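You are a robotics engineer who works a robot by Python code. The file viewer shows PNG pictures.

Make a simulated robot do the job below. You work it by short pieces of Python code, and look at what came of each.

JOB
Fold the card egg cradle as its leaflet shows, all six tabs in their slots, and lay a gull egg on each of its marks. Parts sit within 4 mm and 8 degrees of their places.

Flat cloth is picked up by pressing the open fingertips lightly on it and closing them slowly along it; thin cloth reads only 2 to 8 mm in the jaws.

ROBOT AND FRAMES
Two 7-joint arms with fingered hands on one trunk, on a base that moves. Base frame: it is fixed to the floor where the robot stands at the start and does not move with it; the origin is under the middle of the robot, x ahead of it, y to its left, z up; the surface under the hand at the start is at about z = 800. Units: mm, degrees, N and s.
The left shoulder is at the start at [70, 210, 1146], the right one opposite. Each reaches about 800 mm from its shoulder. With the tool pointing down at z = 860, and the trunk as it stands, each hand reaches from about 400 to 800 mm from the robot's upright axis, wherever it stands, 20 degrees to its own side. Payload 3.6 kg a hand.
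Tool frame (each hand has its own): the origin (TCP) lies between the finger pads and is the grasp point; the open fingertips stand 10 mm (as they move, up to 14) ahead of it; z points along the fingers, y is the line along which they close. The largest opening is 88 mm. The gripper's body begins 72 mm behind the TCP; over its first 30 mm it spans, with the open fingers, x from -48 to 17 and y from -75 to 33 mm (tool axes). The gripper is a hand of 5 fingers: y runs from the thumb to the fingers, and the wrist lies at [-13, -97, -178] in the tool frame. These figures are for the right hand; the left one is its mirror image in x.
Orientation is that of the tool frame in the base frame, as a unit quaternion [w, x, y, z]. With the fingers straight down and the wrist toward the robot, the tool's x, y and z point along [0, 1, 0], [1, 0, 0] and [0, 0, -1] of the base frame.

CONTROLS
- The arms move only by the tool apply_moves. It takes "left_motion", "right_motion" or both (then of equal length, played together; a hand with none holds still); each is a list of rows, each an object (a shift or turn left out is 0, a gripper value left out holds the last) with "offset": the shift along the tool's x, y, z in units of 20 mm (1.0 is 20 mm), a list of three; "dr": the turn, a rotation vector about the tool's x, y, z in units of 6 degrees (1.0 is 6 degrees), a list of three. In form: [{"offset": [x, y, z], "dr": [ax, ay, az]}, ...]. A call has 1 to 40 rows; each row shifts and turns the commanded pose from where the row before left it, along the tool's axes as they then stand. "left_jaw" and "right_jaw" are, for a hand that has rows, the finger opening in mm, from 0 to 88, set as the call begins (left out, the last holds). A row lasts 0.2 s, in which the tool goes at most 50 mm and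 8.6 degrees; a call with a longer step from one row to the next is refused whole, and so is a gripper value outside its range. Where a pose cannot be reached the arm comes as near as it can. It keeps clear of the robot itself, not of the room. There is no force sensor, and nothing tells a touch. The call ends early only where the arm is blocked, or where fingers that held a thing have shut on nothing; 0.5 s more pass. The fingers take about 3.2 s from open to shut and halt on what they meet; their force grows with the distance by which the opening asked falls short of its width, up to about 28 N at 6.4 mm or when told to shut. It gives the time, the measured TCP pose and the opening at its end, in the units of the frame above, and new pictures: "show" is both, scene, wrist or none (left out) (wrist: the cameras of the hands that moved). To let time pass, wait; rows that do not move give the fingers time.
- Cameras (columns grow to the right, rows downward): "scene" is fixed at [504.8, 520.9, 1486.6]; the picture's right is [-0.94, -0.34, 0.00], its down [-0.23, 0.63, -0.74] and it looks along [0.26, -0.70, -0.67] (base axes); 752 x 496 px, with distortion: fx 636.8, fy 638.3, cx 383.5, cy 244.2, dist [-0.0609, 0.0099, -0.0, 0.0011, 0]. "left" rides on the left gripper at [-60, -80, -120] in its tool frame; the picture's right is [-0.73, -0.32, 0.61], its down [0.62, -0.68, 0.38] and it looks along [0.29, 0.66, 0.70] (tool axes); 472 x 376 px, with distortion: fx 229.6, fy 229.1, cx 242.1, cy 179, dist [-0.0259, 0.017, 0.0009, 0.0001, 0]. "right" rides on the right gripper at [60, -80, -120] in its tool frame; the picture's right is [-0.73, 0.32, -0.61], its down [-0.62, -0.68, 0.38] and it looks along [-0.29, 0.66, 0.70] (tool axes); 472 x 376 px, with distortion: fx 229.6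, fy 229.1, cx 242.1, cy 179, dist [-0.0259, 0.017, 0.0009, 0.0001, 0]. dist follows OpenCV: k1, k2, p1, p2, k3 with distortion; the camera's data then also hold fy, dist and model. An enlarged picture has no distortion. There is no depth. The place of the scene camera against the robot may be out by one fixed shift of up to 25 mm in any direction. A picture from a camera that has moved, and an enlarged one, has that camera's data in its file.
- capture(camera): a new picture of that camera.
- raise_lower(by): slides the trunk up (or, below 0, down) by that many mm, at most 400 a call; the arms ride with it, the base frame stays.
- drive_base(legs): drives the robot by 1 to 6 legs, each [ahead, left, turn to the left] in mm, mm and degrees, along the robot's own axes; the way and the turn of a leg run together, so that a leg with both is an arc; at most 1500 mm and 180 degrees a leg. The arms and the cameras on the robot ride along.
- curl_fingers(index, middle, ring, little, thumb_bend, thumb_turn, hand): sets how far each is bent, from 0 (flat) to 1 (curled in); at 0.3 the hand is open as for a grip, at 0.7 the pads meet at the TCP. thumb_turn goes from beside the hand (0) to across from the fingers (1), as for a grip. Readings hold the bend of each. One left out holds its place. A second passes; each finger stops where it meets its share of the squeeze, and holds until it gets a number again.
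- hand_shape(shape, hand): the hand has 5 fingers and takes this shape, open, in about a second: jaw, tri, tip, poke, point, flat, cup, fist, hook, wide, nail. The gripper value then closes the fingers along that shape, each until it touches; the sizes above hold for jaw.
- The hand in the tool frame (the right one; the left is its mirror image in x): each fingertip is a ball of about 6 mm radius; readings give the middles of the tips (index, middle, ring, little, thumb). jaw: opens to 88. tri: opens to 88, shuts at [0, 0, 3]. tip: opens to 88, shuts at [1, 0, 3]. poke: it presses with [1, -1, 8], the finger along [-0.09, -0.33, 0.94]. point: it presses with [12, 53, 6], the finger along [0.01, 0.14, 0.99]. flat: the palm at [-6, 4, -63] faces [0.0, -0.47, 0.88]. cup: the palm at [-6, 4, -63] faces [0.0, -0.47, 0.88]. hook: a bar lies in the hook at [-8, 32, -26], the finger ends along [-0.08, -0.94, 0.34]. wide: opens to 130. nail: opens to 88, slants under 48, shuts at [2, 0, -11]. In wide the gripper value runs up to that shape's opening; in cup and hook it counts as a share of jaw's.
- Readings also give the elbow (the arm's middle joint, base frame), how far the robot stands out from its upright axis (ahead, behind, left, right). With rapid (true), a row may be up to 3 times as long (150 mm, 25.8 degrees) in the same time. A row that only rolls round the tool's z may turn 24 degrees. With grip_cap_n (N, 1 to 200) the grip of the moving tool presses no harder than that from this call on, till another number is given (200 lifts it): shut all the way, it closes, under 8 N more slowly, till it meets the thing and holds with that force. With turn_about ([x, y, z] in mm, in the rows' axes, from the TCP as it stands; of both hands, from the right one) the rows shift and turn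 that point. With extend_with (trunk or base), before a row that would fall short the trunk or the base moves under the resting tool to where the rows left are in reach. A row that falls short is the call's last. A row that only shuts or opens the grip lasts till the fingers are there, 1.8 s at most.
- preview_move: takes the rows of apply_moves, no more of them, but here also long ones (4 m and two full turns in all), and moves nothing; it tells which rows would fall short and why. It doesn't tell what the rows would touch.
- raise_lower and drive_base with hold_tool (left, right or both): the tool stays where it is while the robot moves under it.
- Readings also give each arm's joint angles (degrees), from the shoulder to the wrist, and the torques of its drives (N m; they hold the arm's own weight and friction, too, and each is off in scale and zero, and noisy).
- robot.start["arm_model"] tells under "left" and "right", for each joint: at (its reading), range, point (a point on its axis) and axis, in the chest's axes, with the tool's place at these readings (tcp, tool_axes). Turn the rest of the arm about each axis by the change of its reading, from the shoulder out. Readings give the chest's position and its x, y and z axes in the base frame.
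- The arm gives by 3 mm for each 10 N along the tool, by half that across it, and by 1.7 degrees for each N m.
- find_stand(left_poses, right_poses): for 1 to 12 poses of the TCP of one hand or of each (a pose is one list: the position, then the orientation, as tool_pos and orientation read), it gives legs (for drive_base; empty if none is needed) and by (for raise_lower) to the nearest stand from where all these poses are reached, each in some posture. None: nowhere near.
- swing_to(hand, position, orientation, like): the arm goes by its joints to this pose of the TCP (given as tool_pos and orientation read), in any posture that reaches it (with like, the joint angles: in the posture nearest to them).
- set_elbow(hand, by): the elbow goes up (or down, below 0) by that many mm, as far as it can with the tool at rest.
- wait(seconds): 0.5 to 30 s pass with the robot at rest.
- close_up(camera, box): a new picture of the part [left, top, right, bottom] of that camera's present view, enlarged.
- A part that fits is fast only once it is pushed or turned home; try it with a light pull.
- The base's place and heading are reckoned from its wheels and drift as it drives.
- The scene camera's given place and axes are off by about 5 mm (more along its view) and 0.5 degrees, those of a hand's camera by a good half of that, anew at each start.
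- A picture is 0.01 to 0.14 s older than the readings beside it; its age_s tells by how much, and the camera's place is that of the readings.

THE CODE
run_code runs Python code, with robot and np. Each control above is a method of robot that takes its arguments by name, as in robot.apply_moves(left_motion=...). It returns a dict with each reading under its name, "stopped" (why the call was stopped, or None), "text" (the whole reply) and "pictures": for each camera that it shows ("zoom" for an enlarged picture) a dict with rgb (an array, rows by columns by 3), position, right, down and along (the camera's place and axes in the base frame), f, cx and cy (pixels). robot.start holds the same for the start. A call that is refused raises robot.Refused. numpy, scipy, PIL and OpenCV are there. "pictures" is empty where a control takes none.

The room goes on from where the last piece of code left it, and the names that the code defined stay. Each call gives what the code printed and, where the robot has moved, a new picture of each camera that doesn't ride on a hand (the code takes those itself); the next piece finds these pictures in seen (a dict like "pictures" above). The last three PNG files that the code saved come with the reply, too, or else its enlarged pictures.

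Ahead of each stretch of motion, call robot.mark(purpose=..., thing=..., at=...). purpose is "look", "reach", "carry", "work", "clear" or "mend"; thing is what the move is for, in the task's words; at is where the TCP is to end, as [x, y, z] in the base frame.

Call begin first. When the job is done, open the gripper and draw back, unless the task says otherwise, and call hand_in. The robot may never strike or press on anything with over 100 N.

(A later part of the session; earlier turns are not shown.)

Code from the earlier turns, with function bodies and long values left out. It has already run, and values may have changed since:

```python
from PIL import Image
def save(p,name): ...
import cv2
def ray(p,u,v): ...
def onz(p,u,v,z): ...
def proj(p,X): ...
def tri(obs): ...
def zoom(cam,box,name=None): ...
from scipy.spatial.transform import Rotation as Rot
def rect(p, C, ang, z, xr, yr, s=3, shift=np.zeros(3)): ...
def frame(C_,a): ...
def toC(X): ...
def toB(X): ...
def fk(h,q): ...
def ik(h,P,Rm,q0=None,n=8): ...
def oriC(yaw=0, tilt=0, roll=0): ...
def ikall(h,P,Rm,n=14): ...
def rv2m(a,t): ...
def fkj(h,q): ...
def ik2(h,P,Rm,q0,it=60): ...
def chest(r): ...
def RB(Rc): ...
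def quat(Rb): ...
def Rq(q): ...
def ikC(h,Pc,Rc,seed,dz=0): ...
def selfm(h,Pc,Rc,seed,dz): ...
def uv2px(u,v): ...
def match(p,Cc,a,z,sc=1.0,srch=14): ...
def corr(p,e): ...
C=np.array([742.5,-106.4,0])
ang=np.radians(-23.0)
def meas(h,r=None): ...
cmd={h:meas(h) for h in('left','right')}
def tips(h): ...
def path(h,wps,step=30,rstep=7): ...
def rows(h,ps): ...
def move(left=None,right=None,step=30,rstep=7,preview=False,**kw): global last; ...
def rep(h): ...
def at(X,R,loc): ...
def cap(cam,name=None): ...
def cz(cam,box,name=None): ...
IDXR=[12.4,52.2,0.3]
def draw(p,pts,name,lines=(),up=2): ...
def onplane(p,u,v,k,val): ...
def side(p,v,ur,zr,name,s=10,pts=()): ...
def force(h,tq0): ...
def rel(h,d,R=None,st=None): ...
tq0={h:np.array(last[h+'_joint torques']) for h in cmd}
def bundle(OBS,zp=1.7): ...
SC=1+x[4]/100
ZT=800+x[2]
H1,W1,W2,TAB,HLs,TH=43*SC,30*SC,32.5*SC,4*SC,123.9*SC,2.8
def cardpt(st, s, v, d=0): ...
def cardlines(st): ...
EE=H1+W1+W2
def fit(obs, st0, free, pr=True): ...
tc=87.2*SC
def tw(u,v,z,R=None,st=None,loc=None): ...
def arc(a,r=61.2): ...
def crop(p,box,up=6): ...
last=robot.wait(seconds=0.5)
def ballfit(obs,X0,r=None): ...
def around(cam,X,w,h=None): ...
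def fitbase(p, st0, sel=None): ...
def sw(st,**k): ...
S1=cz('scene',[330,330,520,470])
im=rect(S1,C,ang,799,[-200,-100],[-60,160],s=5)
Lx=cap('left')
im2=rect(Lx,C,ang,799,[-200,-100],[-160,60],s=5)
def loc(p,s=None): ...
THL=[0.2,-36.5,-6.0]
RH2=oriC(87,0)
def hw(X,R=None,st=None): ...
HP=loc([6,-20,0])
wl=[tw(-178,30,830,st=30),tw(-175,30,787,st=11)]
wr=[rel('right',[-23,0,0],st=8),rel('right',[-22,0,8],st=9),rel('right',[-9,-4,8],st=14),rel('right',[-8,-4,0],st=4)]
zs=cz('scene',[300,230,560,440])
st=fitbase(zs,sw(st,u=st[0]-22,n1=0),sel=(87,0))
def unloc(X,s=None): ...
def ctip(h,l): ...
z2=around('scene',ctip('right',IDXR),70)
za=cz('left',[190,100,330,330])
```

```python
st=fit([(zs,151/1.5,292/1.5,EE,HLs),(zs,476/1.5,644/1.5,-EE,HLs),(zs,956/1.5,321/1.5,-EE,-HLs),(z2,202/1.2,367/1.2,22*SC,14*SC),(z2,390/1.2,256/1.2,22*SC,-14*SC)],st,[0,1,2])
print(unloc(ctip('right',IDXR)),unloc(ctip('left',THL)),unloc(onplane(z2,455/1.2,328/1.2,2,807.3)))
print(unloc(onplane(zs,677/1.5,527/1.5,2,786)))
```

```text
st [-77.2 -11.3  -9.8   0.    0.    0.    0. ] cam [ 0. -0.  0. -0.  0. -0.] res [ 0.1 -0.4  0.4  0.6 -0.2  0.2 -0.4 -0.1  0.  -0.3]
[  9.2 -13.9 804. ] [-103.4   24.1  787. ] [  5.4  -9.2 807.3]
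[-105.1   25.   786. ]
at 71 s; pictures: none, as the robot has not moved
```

```python
def rock(s,h,v,th):
    # point at flat coordinate s, height h over mid-plane, floor tilted by th about the far fold
    t=np.radians(th);a=s-H1;return loc([H1+a*np.cos(t)+h*np.sin(t),v,800.4-a*np.sin(t)+h*np.cos(t)])
st_r=st.copy()
def Lp(th): return rock(-101+7*np.radians(th),-8.4,24,th)+[0.5,0,1]
def Rp(th,press=5): return rock(5.4-6*np.radians(th),7.2,-13.9,th)+loc([3.8,0,0])-loc([0,0,0])+[-0.5*press*np.sin(np.radians(th)),0,-press]
tq0['right']=np.array(last['right_joint torques'])
A=(2,5,9,13,17,21,25)
wl=[tw(*(Lp(0)+[0,0,-4])),tw(*Lp(0))]+[tw(*Lp(a)) for a in A];wr=[hw(Rp(0,4)),hw(Rp(0))]+[hw(Rp(a)) for a in A]
robot.mark(purpose='work',thing='card, far fold 1',at=toB(wl[-1][0]).round().tolist())
move(left=wl,right=wr)
for h in cmd: print(h,force(h,tq0[h]))
zs=cz('scene',[300,220,560,430]);draw(zs,np.r_[tips('left')[[4]],tips('right')[[0]]],'a.png',cardlines(st),up=1.5)
cap('left','b.png');cap('right','c.png');
```

```text
left P [-124.8   23.7  863.6] err [-0.5  0.3 -0.7] [-0.  -0.2 -0. ] w 57.8 
   idx [-95.1  21.2 884.3] thumb [-159.3   26.7  852.3] local [0.6, 35.9, -5.4] [-0.7, -36.1, -5.1] 
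   tq [3.56, 1.09, 1.65, 6.71, -1.09, 0.59, 0.09] q [-13.5, 29.2, -44.4, 123.1, -42.9, -52.7, 63.2]
right P [-58.6 -77.4 821.4] err [-0.9  2.7  1.9] [ 0.8  0.  -0.1] w 80.6 
   idx [-67.  -23.  823.2] thumb [-71.5 -50.5 844.3] local [11.3, 53.8, -1.0] [14.3, 26.4, -22.5] 
   tq [10.8, 0.3, 3.64, 1.08, -0.05, -0.13, -0.18] q [59.9, 29.6, -98.2, 86.0, 89.3, -33.7, -40.4]
left [ 1.5 -0.5  3.2]
right [ 0.1 -1.9  0.2]
at 73 s; pictures: scene, a.png, b.png, c.png
```

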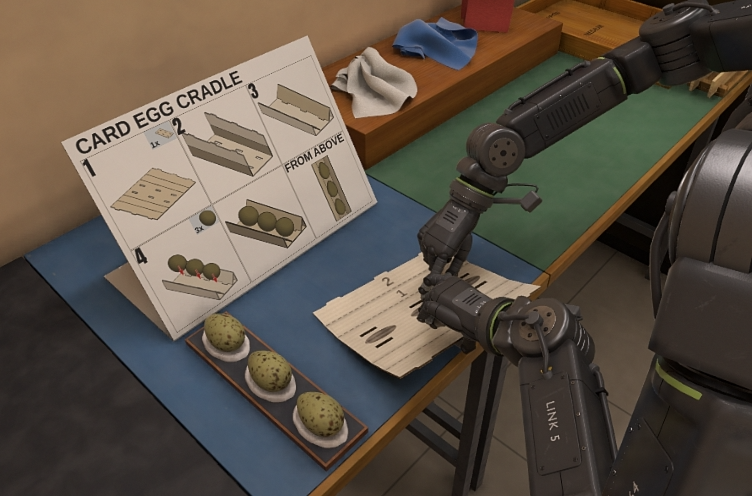

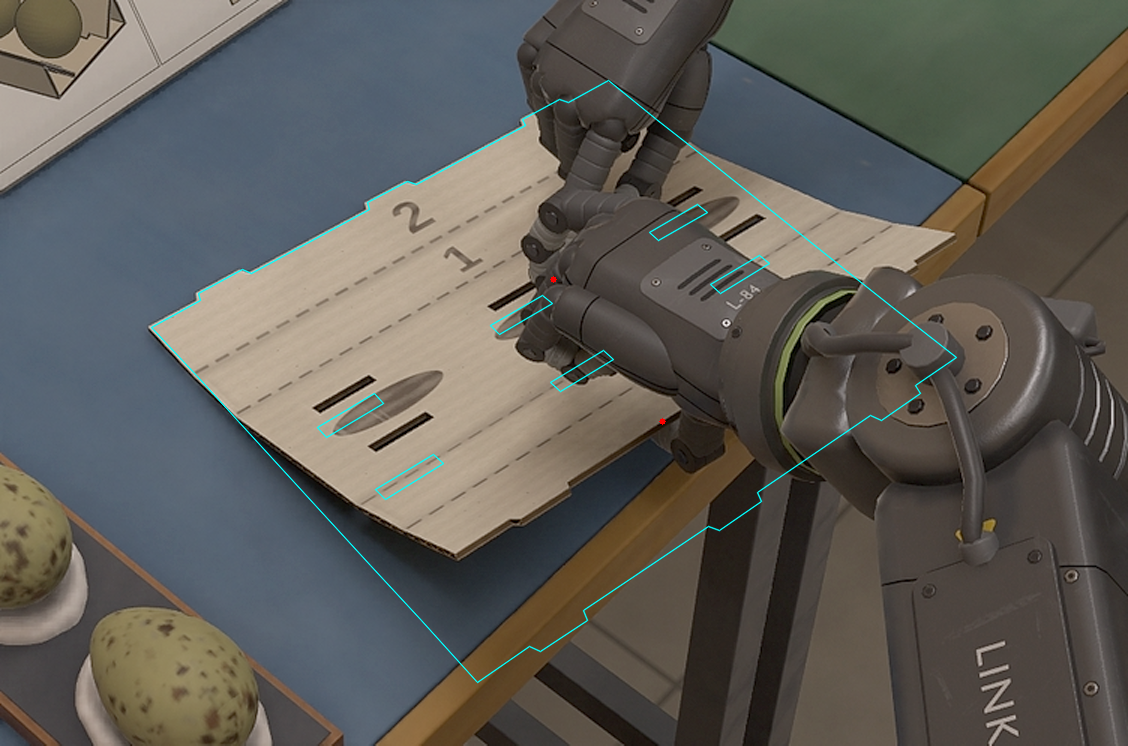

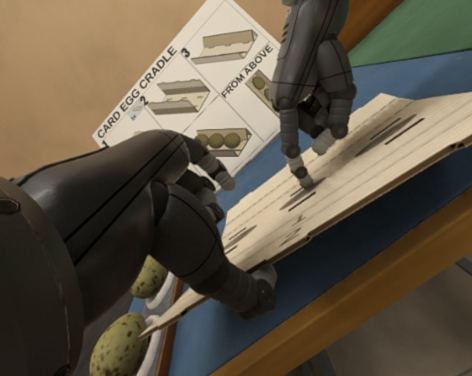

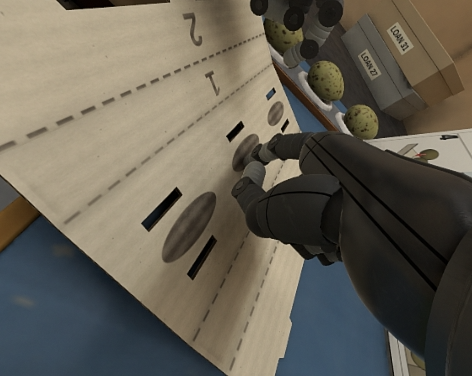

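```python
def cardpt(st,s,v,d=0):
    sg=1 if s>0 else -1;a=abs(s);a1,a2=np.radians(st[5:7] if s>0 else st[3:5]);o=TH/2-d
    if a<=H1: r,z,t=a,0,0
    elif a<=H1+W1: r,z,t=H1+(a-H1)*np.cos(a1),(a-H1)*np.sin(a1),a1
    else: t=a1+a2;r,z=H1+W1*np.cos(a1)+(a-H1-W1)*np.cos(t),W1*np.sin(a1)+(a-H1-W1)*np.sin(t)
    r-=o*np.sin(t);z+=o*np.cos(t);r*=sg
    if len(st)>7:
        t=np.radians(st[7]);pv=H1 if t>0 else -H1;r,z=pv+(r-pv)*np.cos(t)+z*np.sin(t),-(r-pv)*np.sin(t)+z*np.cos(t)+st[8]
    return np.array([r,v,z])@frame(0,np.radians(st[2]))+[st[0],st[1],ZT-TH/2]
def sw(st,**k):
    s=np.array(st,float)
    for n,v in k.items(): s[['u','v','yaw','n1','n2','f1','f2','th','z'].index(n)]=v
    return s
H2=H1+W1
z1=cz('scene',[305,300,435,390]);st=np.r_[st[:3],10,4,20,0,20,0];draw(z1,[],'a.png',up=2)
za=cz('left',[215,220,345,330]);draw(za,[],'b.png')
```

```text
at 73 s; pictures: a.png, b.png
```

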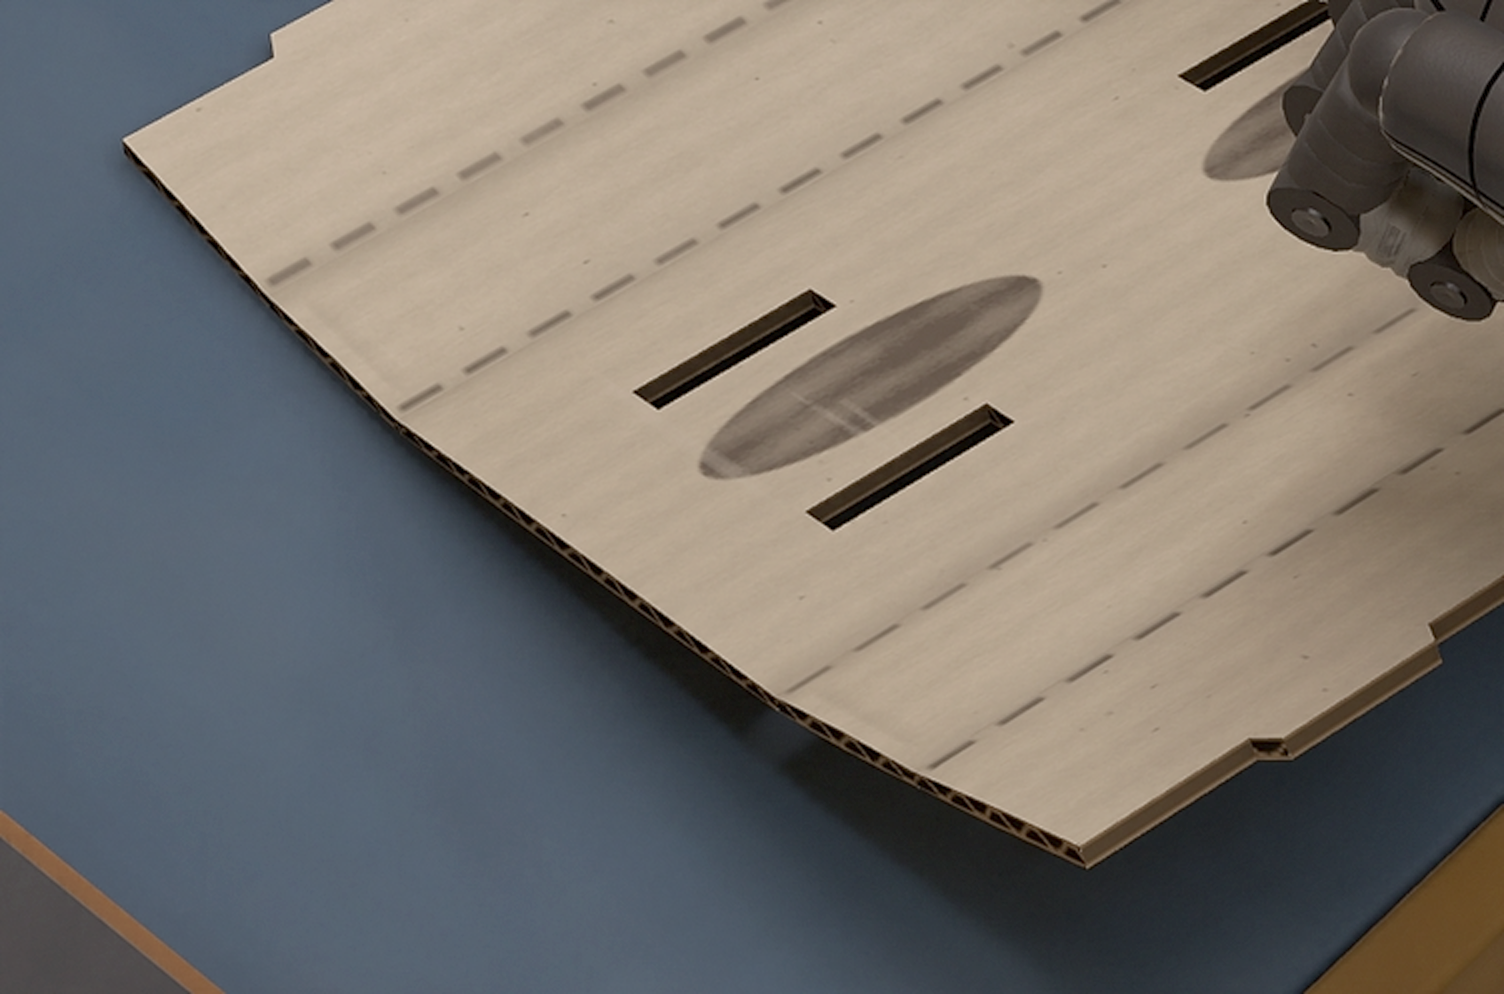

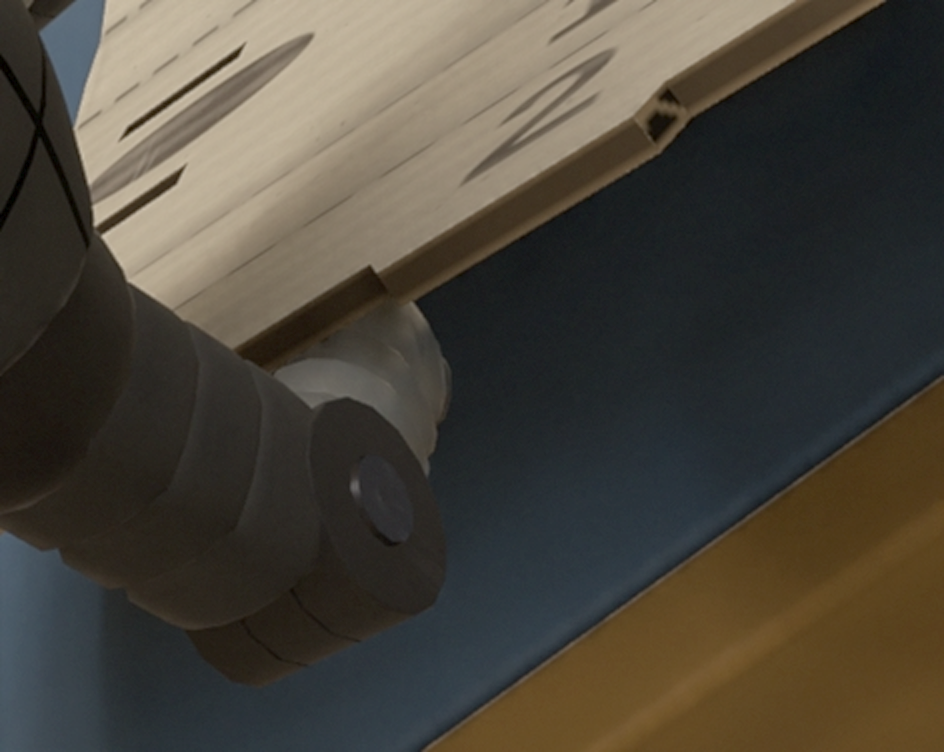

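```python
st=fit([(z1,123/2,140/2,EE,HLs),(z1,396/2,416/2,H1,HLs),(z1,778/2,698/2,-H1,HLs),(z1,1081/2,845/2,-EE,HLs),(z1,921/2,773/2,-H2,HLs),(z1,632/2,393/2,22*SC,tc+14*SC),(z1,1015/2,421/2,-22*SC,tc-14*SC),(z1,1177/2,75/2,22*SC,14*SC),(z1,1430/2,626/2,-EE,tc-13),(zs,953/1.5,233/1.5,-EE,-HLs),(zs,840/1.5,211/1.5,-H1,-HLs)],st,[0,1,2,3,4,5,7])
print(cardpt(st,-EE,24,2.8),ctip('left',THL))
```

```text
st [-74.6 -12.9  -9.7   9.    2.9  15.6   0.   18.3   0. ] cam [ 0.1  0.   0.  -0.1 -0.   0. ] res [ 0.6 -0.1 -0.1 -0.   0.6 -0.1 -0.1  0.1  0.1 -0.1  0.1  0.1  0.3  0.1
 -0.5  0.4 -0.6 -0.2 -0.5  0.4  0.  -0.4]
[-164.9   26.9  857.2] [-159.5   27.3  853.7]
at 73 s; pictures: none, as the robot has not moved
```

```python
def Lq(s,roll): return cardpt(s,-(EE-6.7-roll),24,TH+7)
def Rq_(s,roll): return cardpt(s,2.0-roll,-13.9,-6)
offL=ctip('left',THL)-Lq(st,0);offR=ctip('right',IDXR)-Rq_(st,0);print(offL,offR)
wl=[];wr=[]
for k,th in enumerate((22,26,30,34,38,42,46)):
    s=sw(st,th=th,n1=9+(th-18)*0.1);d=np.radians(th-18.3)
    wl.append(tw(*(Lq(s,7*d)+offL)));wr.append(hw(Rq_(s,6*d)+offR+[-2.5*d,0,1*d]))
robot.mark(purpose='work',thing='card, far fold 1',at=toB(wl[-1][0]).round().tolist())
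move(left=wl,right=wr)
for h in cmd: print(h,force(h,tq0[h]))
st=sw(s,f1=43,f2=3)
zs=cz('scene',[300,210,560,420]);draw(zs,np.r_[tips('left')[[4]],tips('right')[[0]]],'a.png',cardlines(st),up=2)
cap('left','b.png');cap('right','c.png');
```

```text
[3.1 0.9 5.9] [ 3.2  0.3 -1.3]
left P [-83.7  17.  920.1] err [-0.4  0.6 -1.4] [ 0.1 -0.1 -0.1] w 57.7 
   idx [-53.9  14.5 940.7] thumb [-118.3   20.   908.8] local [0.6, 35.9, -5.4] [-0.7, -36.1, -5.1] 
   tq [7.64, 0.85, 2.38, 6.3, -1.17, 0.8, 0.04] q [-4.6, 27.0, -43.0, 128.3, -30.4, -61.2, 52.2]
right P [-47.  -79.6 840.8] err [0.4 2.4 3.6] [ 0.9  0.  -0.3] w 80.6 
   idx [-55.3 -26.6 841.6] thumb [-59.8 -52.8 863.7] local [11.3, 52.4, 0.1] [14.3, 26.4, -22.5] 
   tq [10.13, -0.64, 2.65, 1.61, 0.04, -0.64, -0.19] q [61.7, 30.1, -96.8, 86.6, 90.5, -35.9, -40.3]
left [ 6.  -1.1  2.1]
right [-2.2 -2.5 -0.6]
at 76 s; pictures: scene, a.png, b.png, c.png
```

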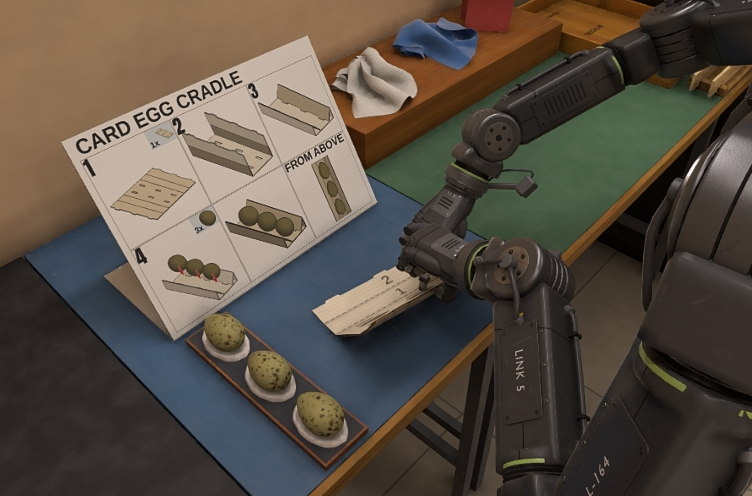

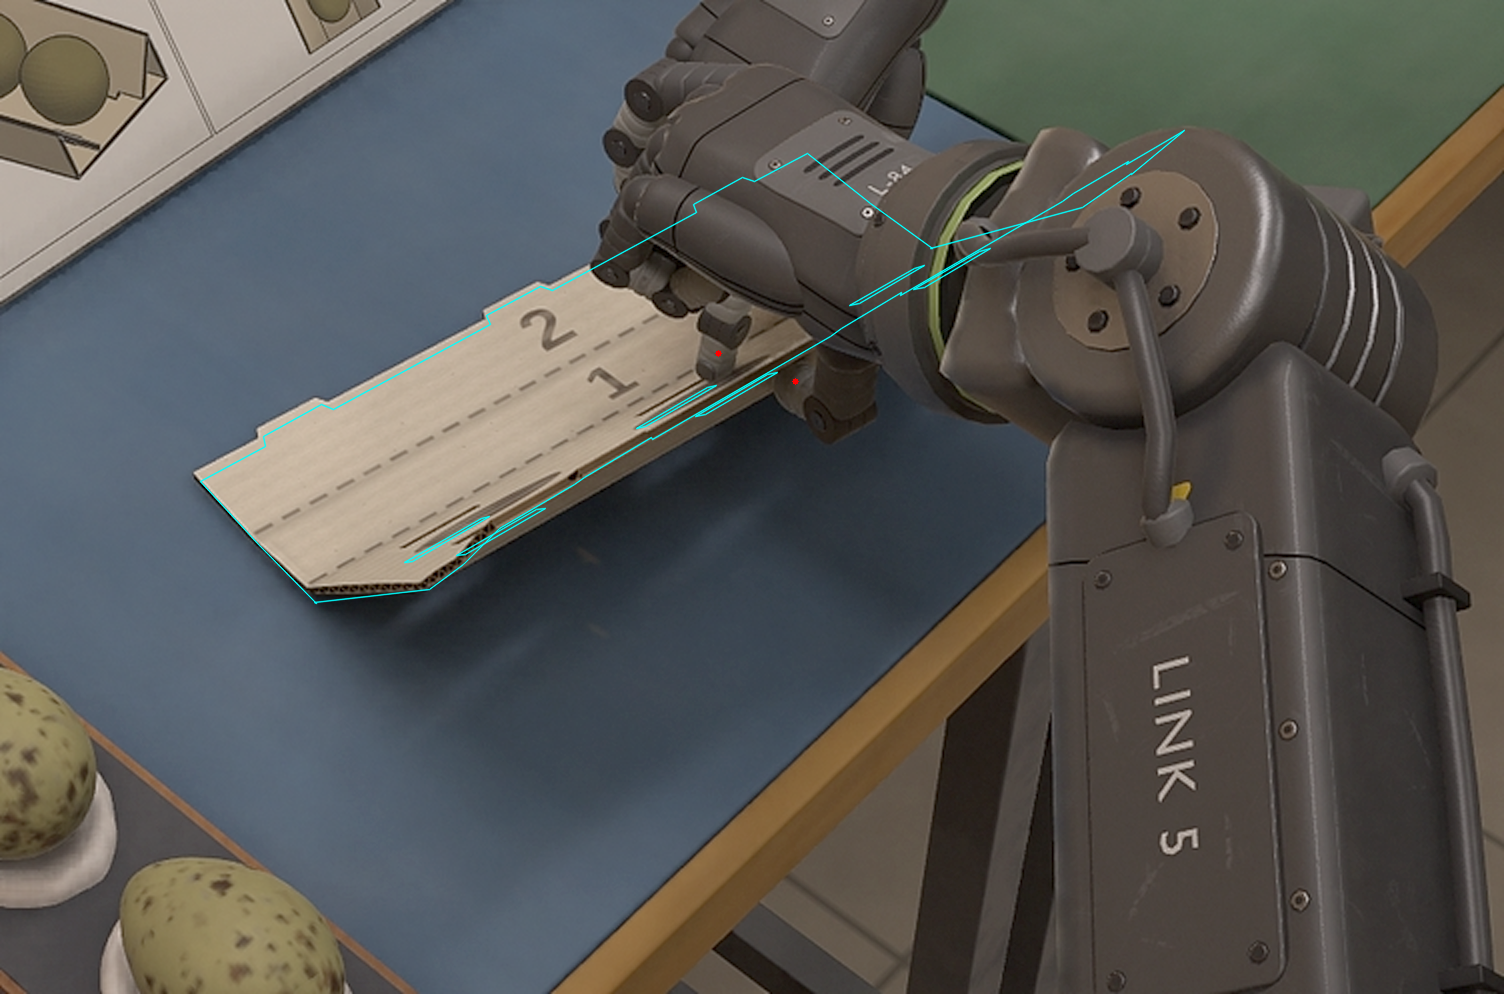

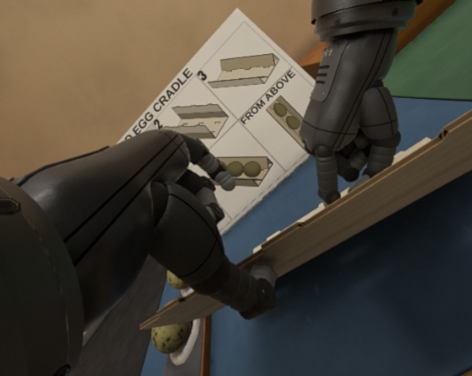

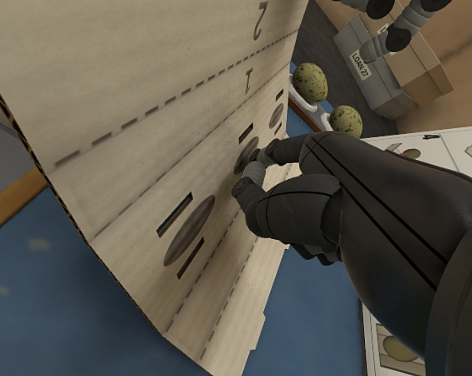

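```python
Rx=cap('right');Lx=cap('left')
st=fit([(zs,193/2,474/2,EE,HLs),(zs,307/2,586/2,H1,HLs),(zs,421/2,582/2,-H1,HLs),(zs,486/2,522/2,-EE,HLs),(zs,484/2,318/2,EE,13),(zs,402/2,547/2,22*SC,tc+14*SC),
(Rx,91,241,-H1,-HLs),(Rx,164,335,H1,-HLs),(Rx,45,172,-H2,-HLs),(Rx,158,238,-22*SC,-tc-14*SC),(Rx,251,349,EE,-tc-13),(Rx,240,140,-16*SC,-14*SC)],st,[0,1,2,3,4,5,7,8])
draw(zs,np.r_[tips('left')[[4]],tips('right')[[0]]],'a.png',cardlines(st),up=2)
def flatc(st,X):
    # nearest point of the cross-section: flat coordinate, v, signed height over the top face
    v=unloc(X,st)[1];ss=np.arange(-EE-TAB,EE+TAB,0.25);P=np.array([cardpt(st,s,v,TH/2) for s in ss]);d=np.linalg.norm(P-X,axis=1);i=d.argmin();return round(ss[i],1),round(v,1),round(d[i]-TH/2,1)
print(flatc(st,ctip('left',THL)),flatc(st,ctip('right',IDXR)),flatc(st,tips('right')[0]))
za=cz('left',[215,220,345,330]);draw(za,[],'b.png',cardlines(st))
zd=cz('right',[210,115,310,195]);draw(zd,[],'c.png',cardlines(st))
```

```text
st [-73.4 -11.5  -9.9  11.5   4.2  39.2   3.   45.2   5.7] cam [ 0.   0.  -0.  -1.2 -3.8  3.4] res [ 0.2  0.1 -0.4  0.6  0.2 -0.9  1.5 -1.   0.2  0.2 -1.6  0.7 -0.5  0.7
  0.1  1.3  0.1 -0.4 -0.2 -3.7  0.4 -0.6 -0.   2.6]
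(np.float64(-96.9), np.float64(23.6), np.float64(3.6)) (np.float64(4.6), np.float64(-14.7), np.float64(2.8)) (np.float64(2.1), np.float64(-11.8), np.float64(7.1))
at 76 s; pictures: a.png, b.png, c.png
```

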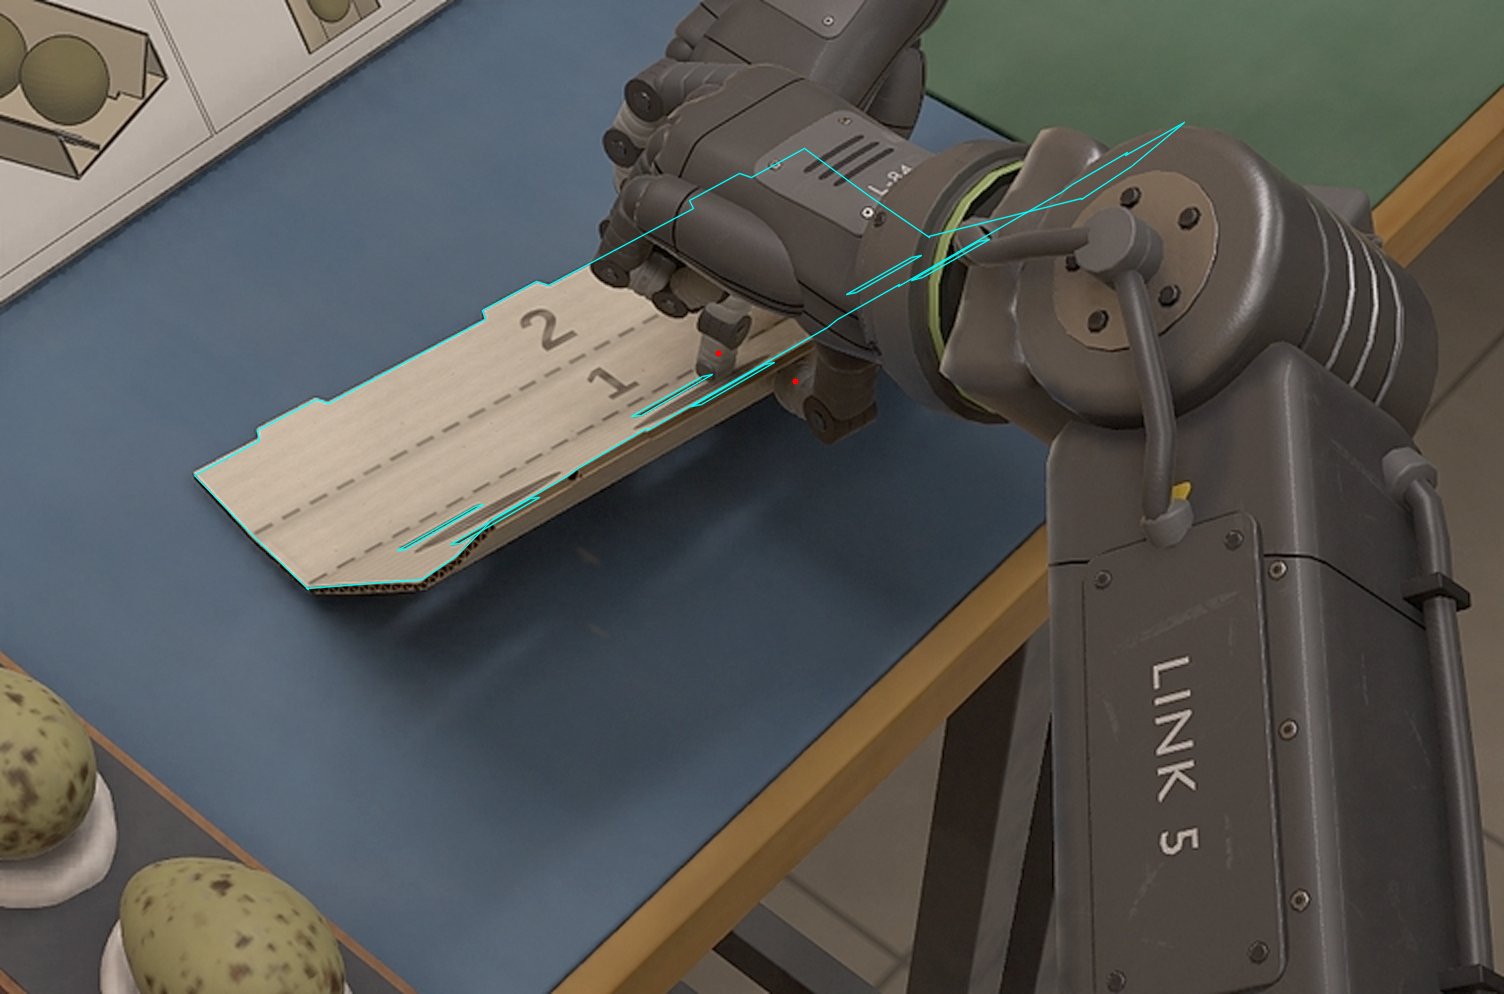

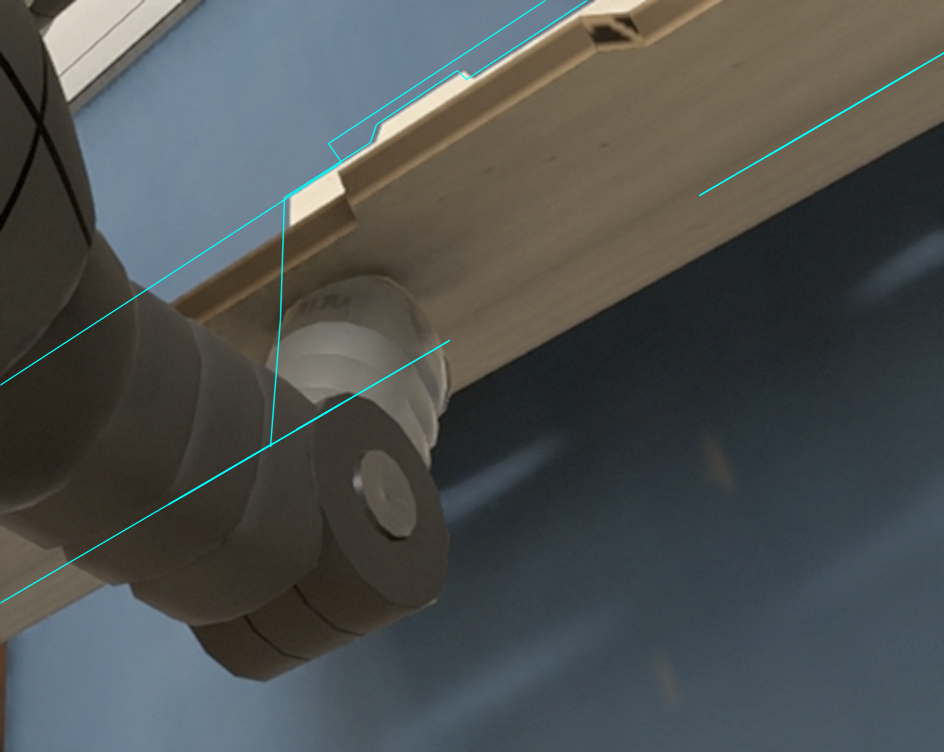

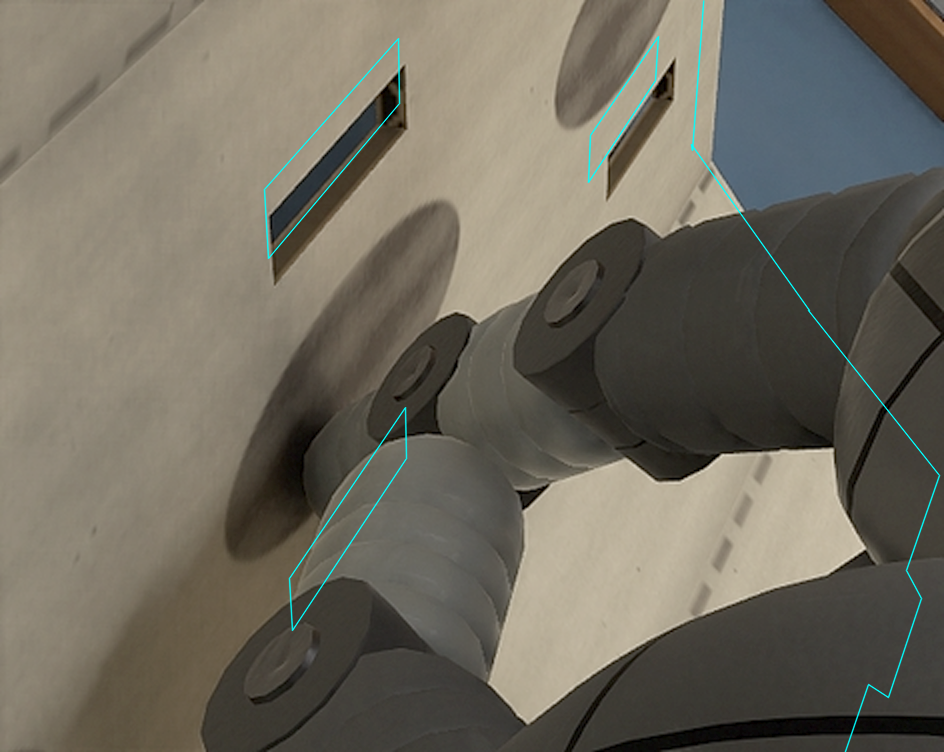

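```python
st0=st.copy();wl=[];wr=[]
def Lq(s): return cardpt(s,-(96.9-5*np.radians(s[3]+s[7]-56.7)),23.6,TH+3.6)
def Rq_(s):
    f=min(1,(45.2-s[7])/20);return cardpt(s,4.6+2.5*(45.2-s[7])/45.2,-14.7,-2.8+3.8*f)
oL=ctip('left',THL)-Lq(st0);oR=ctip('right',IDXR)-Rq_(st0);print(oL,oR)
for th,z,n1 in[(43,2,14),(39,0,18),(33,0,24),(26,0,32),(19,0,40),(12,0,48),(6,0,55),(1,0,62),(0,0,69),(0,0,76),(0,0,82),(0,0,87)]:
    s=sw(st0,th=th,z=z,n1=n1);wl.append(tw(*(Lq(s)+oL)));wr.append(hw(Rq_(s)+oR))
robot.mark(purpose='work',thing='card, near fold 1',at=toB(wl[-1][0]).round().tolist())
move(left=wl,right=wr)
for h in cmd: print(h,force(h,tq0[h]))
st=sw(s,f1=30,f2=0)
zs=cz('scene',[300,210,560,420]);draw(zs,np.r_[tips('left')[[4]],tips('right')[[0]]],'a.png',cardlines(st),up=2)
Lx=cap('left');draw(Lx,[],'b.png',cardlines(st));Rx=cap('right');draw(Rx,[],'c.png',cardlines(st))
```

```text
[ 0.  -0.  -0.1] [-0.1 -0.   0. ]
left P [-82.8  15.4 861.5] err [ 0.4 -1.1  0. ] [ 0.1  0.  -0. ] w 58.0 
   idx [-53.   12.8 882.1] thumb [-117.4   18.4  850.3] local [0.6, 35.9, -5.4] [-0.7, -36.1, -5.1] 
   tq [6.17, 0.27, 1.54, 5.06, -0.53, 0.51, 0.04] q [-6.7, 25.6, -43.4, 117.6, -36.9, -51.9, 59.2]
right P [-59.5 -77.6 805.4] err [-0.2  2.4  4.3] [ 1.1 -0.  -0.3] w 0.0 
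   idx [-69.1 -23.9 806.5] thumb [-72.3 -50.8 828.4] local [12.7, 53.1, -0.1] [14.3, 26.4, -22.5] 
   tq [8.84, -0.48, 2.18, 1.08, -0.06, -0.61, -0.24] q [58.5, 28.5, -98.7, 83.2, 90.8, -32.1, -43.1]
left [ 6.6 -2.5 -2.7]
right [-1.6 -1.5 -3.5]
at 79 s; pictures: scene, a.png, b.png, c.png
```

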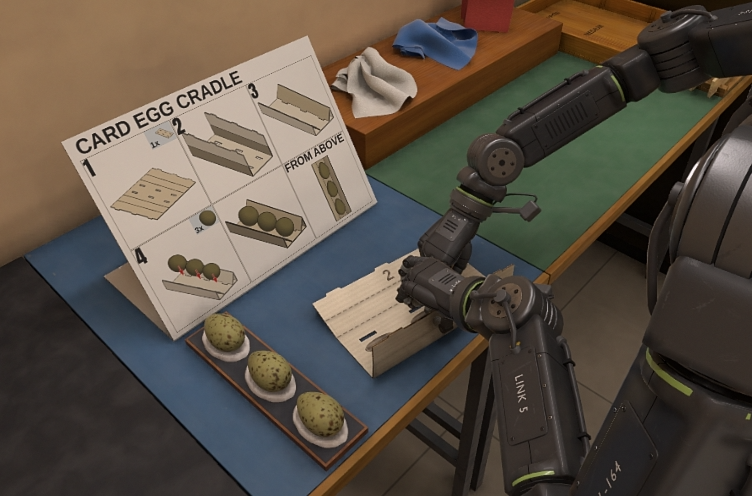

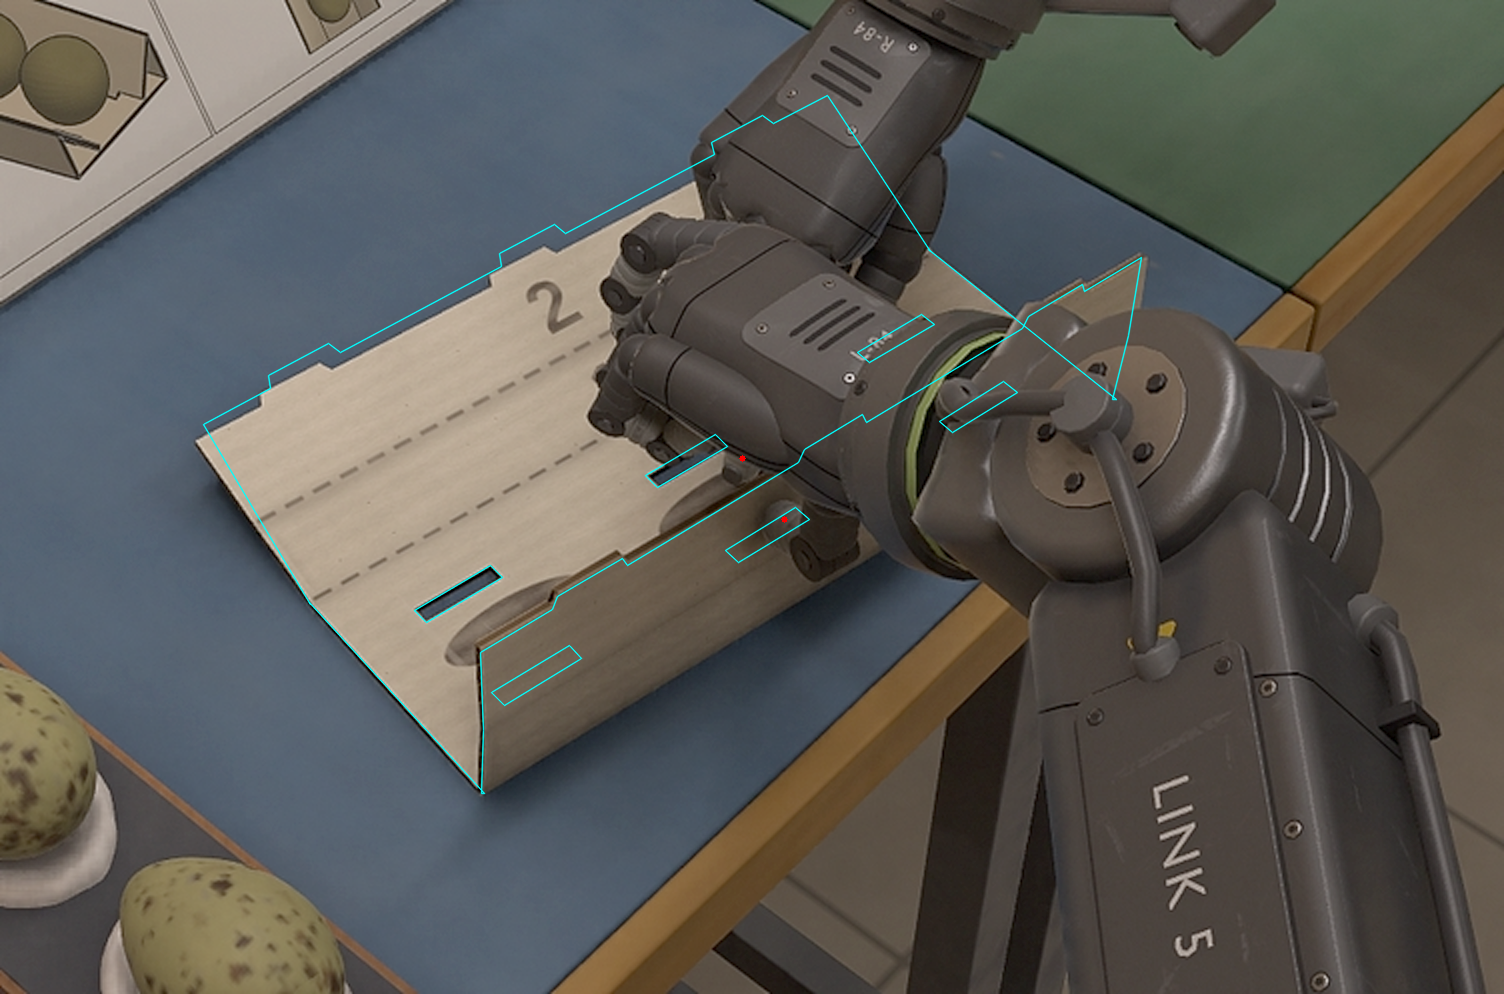

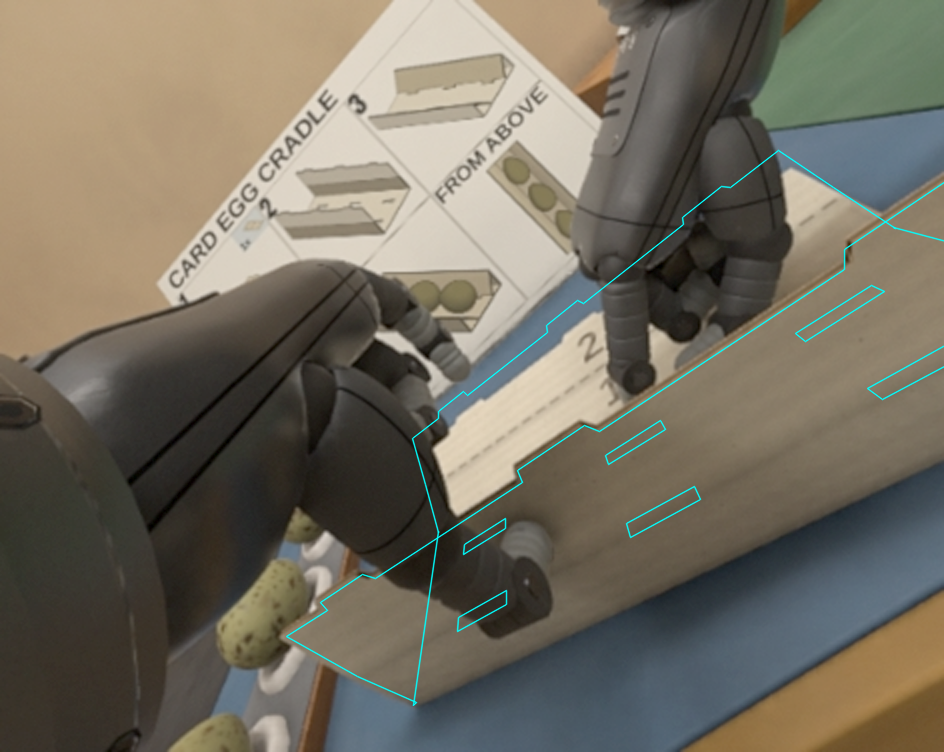

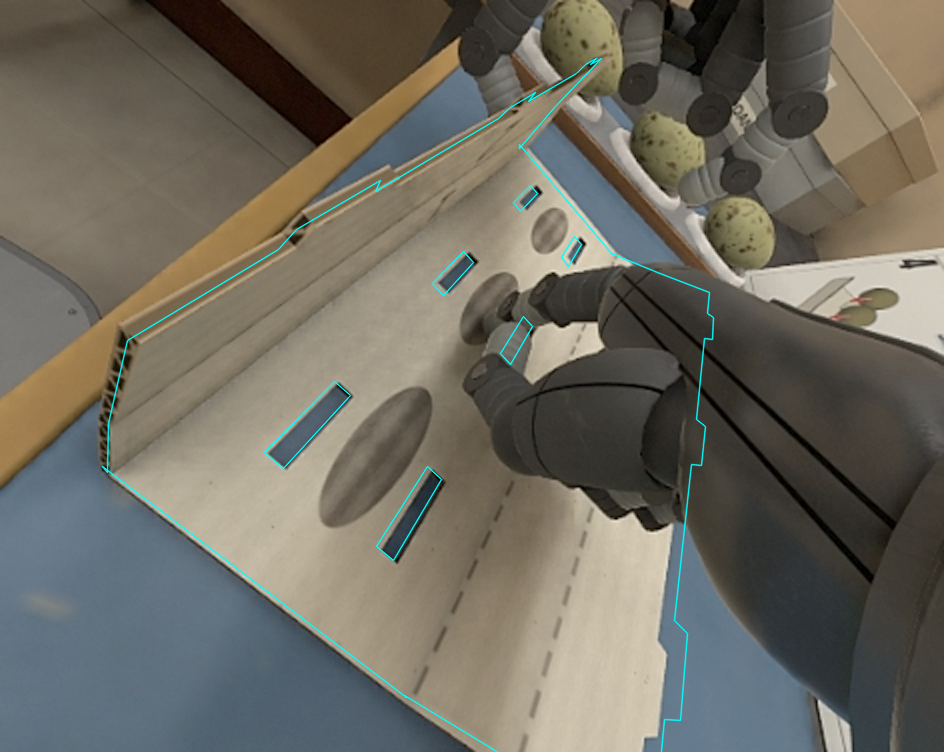

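```python
def cardpt(st,s,v,d=0):
    sg=1 if s>0 else -1;a=abs(s);a1,a2=np.radians(st[5:7] if s>0 else st[3:5]);o=-d
    if a<=H1: r,z,t=a,0,0
    elif a<=H1+W1: r,z,t=H1+(a-H1)*np.cos(a1),(a-H1)*np.sin(a1),a1
    else: t=a1+a2;r,z=H1+W1*np.cos(a1)+(a-H1-W1)*np.cos(t),W1*np.sin(a1)+(a-H1-W1)*np.sin(t)
    r-=o*np.sin(t);z+=o*np.cos(t);r*=sg
    t=np.radians(st[7]);pv=H1 if t>0 else -H1;r,z=pv+(r-pv)*np.cos(t)+z*np.sin(t),-(r-pv)*np.sin(t)+z*np.cos(t)+st[8]
    return np.array([r,v,z])@frame(0,np.radians(st[2]))+[st[0],st[1],ZT]
st=fit([(zs,195/2,441/2,EE,HLs),(zs,310/2,602/2,H1,HLs),(zs,481/2,788/2,-H1,HLs),(zs,476/2,643/2,-EE,HLs),(zs,490/2,287/2,EE,13),(zs,414/2,609/2,22*SC,tc+14*SC),(zs,1141/2,253/2,-EE,-HLs),
(Rx,112/2,470/2,-H1,-HLs),(Rx,131/2,336/2,-EE,-HLs),(Rx,412/2,697/2,H1,-HLs),(Rx,267/2,453/2,-22*SC,-tc-14*SC),(Rx,394/2,563/2,22*SC,-tc-14*SC),(Rx,115/2,418/2,-H2,-HLs)],st,[0,1,2,3,4,5])
print(flatc(st,ctip('left',THL)),flatc(st,ctip('right',IDXR)))
s0,v0,h0=flatc(st,ctip('left',THL));st0=st.copy()
wl=[tw(*cardpt(sw(st0,n1=a),s0+6*np.radians(a-st0[3]),v0,TH+h0)) for a in np.linspace(st0[3],117,7)[1:]]
RH3=Rot.from_rotvec((loc([0,1,0])-loc([0,0,0]))*np.radians(7)).as_matrix()@RH2
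robot.mark(purpose='work',thing='card, near fold 1',at=toB(wl[-1][0]).round().tolist())
move(left=wl,right=[hw(ctip('right',IDXR)+[0.7,0,-0.5],RH3)],rstep=2)
st=sw(st0,n1=117)
zs=cz('scene',[300,210,560,420]);draw(zs,np.r_[tips('left')[[4]],tips('right')[[0]]],'a.png',cardlines(st),up=2)
Lx=cap('left');draw(Lx,[],'b.png',cardlines(st));Rx=cap('right');draw(Rx,[],'c.png',cardlines(st))
```

```text
st [-73.  -12.  -10.1  88.5   3.5  14.8   0.    0.    0. ] cam [-0.   0.  -0.   1.3 -0.   0. ] res [-0.3  0.1 -0.5 -1.   0.4  0.7  0.8  0.8 -0.4 -0.2 -0.4 -0.7  0.3  0.1
 -0.9 -0.7  1.1  0.2 -0.8  0.3  0.4  0.1  0.7 -0.4 -0.3  0.4]
(np.float64(-92.6), np.float64(23.8), np.float64(3.7)) (np.float64(6.6), np.float64(-14.3), np.float64(-1.0))
left P [-59.9  12.1 857.1] err [ 0.9 -0.3  1. ] [ 0.1  0.1 -0.1] w 57.6 
   idx [-30.    9.5 877.6] thumb [-94.5  15.6 846.6] local [0.6, 35.9, -5.4] [-0.2, -35.9, -5.8] 
   tq [6.83, 0.2, 1.79, 4.19, -0.71, 0.46, 0.06] q [-2.8, 24.2, -43.7, 113.3, -34.8, -51.0, 59.2]
right P [-59.3 -77.  803.4] err [-0.6  3.   5.1] [ 1.2  0.1 -0.1] w 0.0 
   idx [-67.8 -23.9 807.1] thumb [-69.3 -50.9 828.4] local [11.5, 52.6, -0.4] [14.3, 26.4, -22.5] 
   tq [8.83, 0.75, 2.13, 0.76, -0.3, -0.54, -0.22] q [56.2, 26.2, -94.1, 76.1, 102.0, -39.4, -52.7]
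at 81 s; pictures: scene, a.png, b.png, c.png
```

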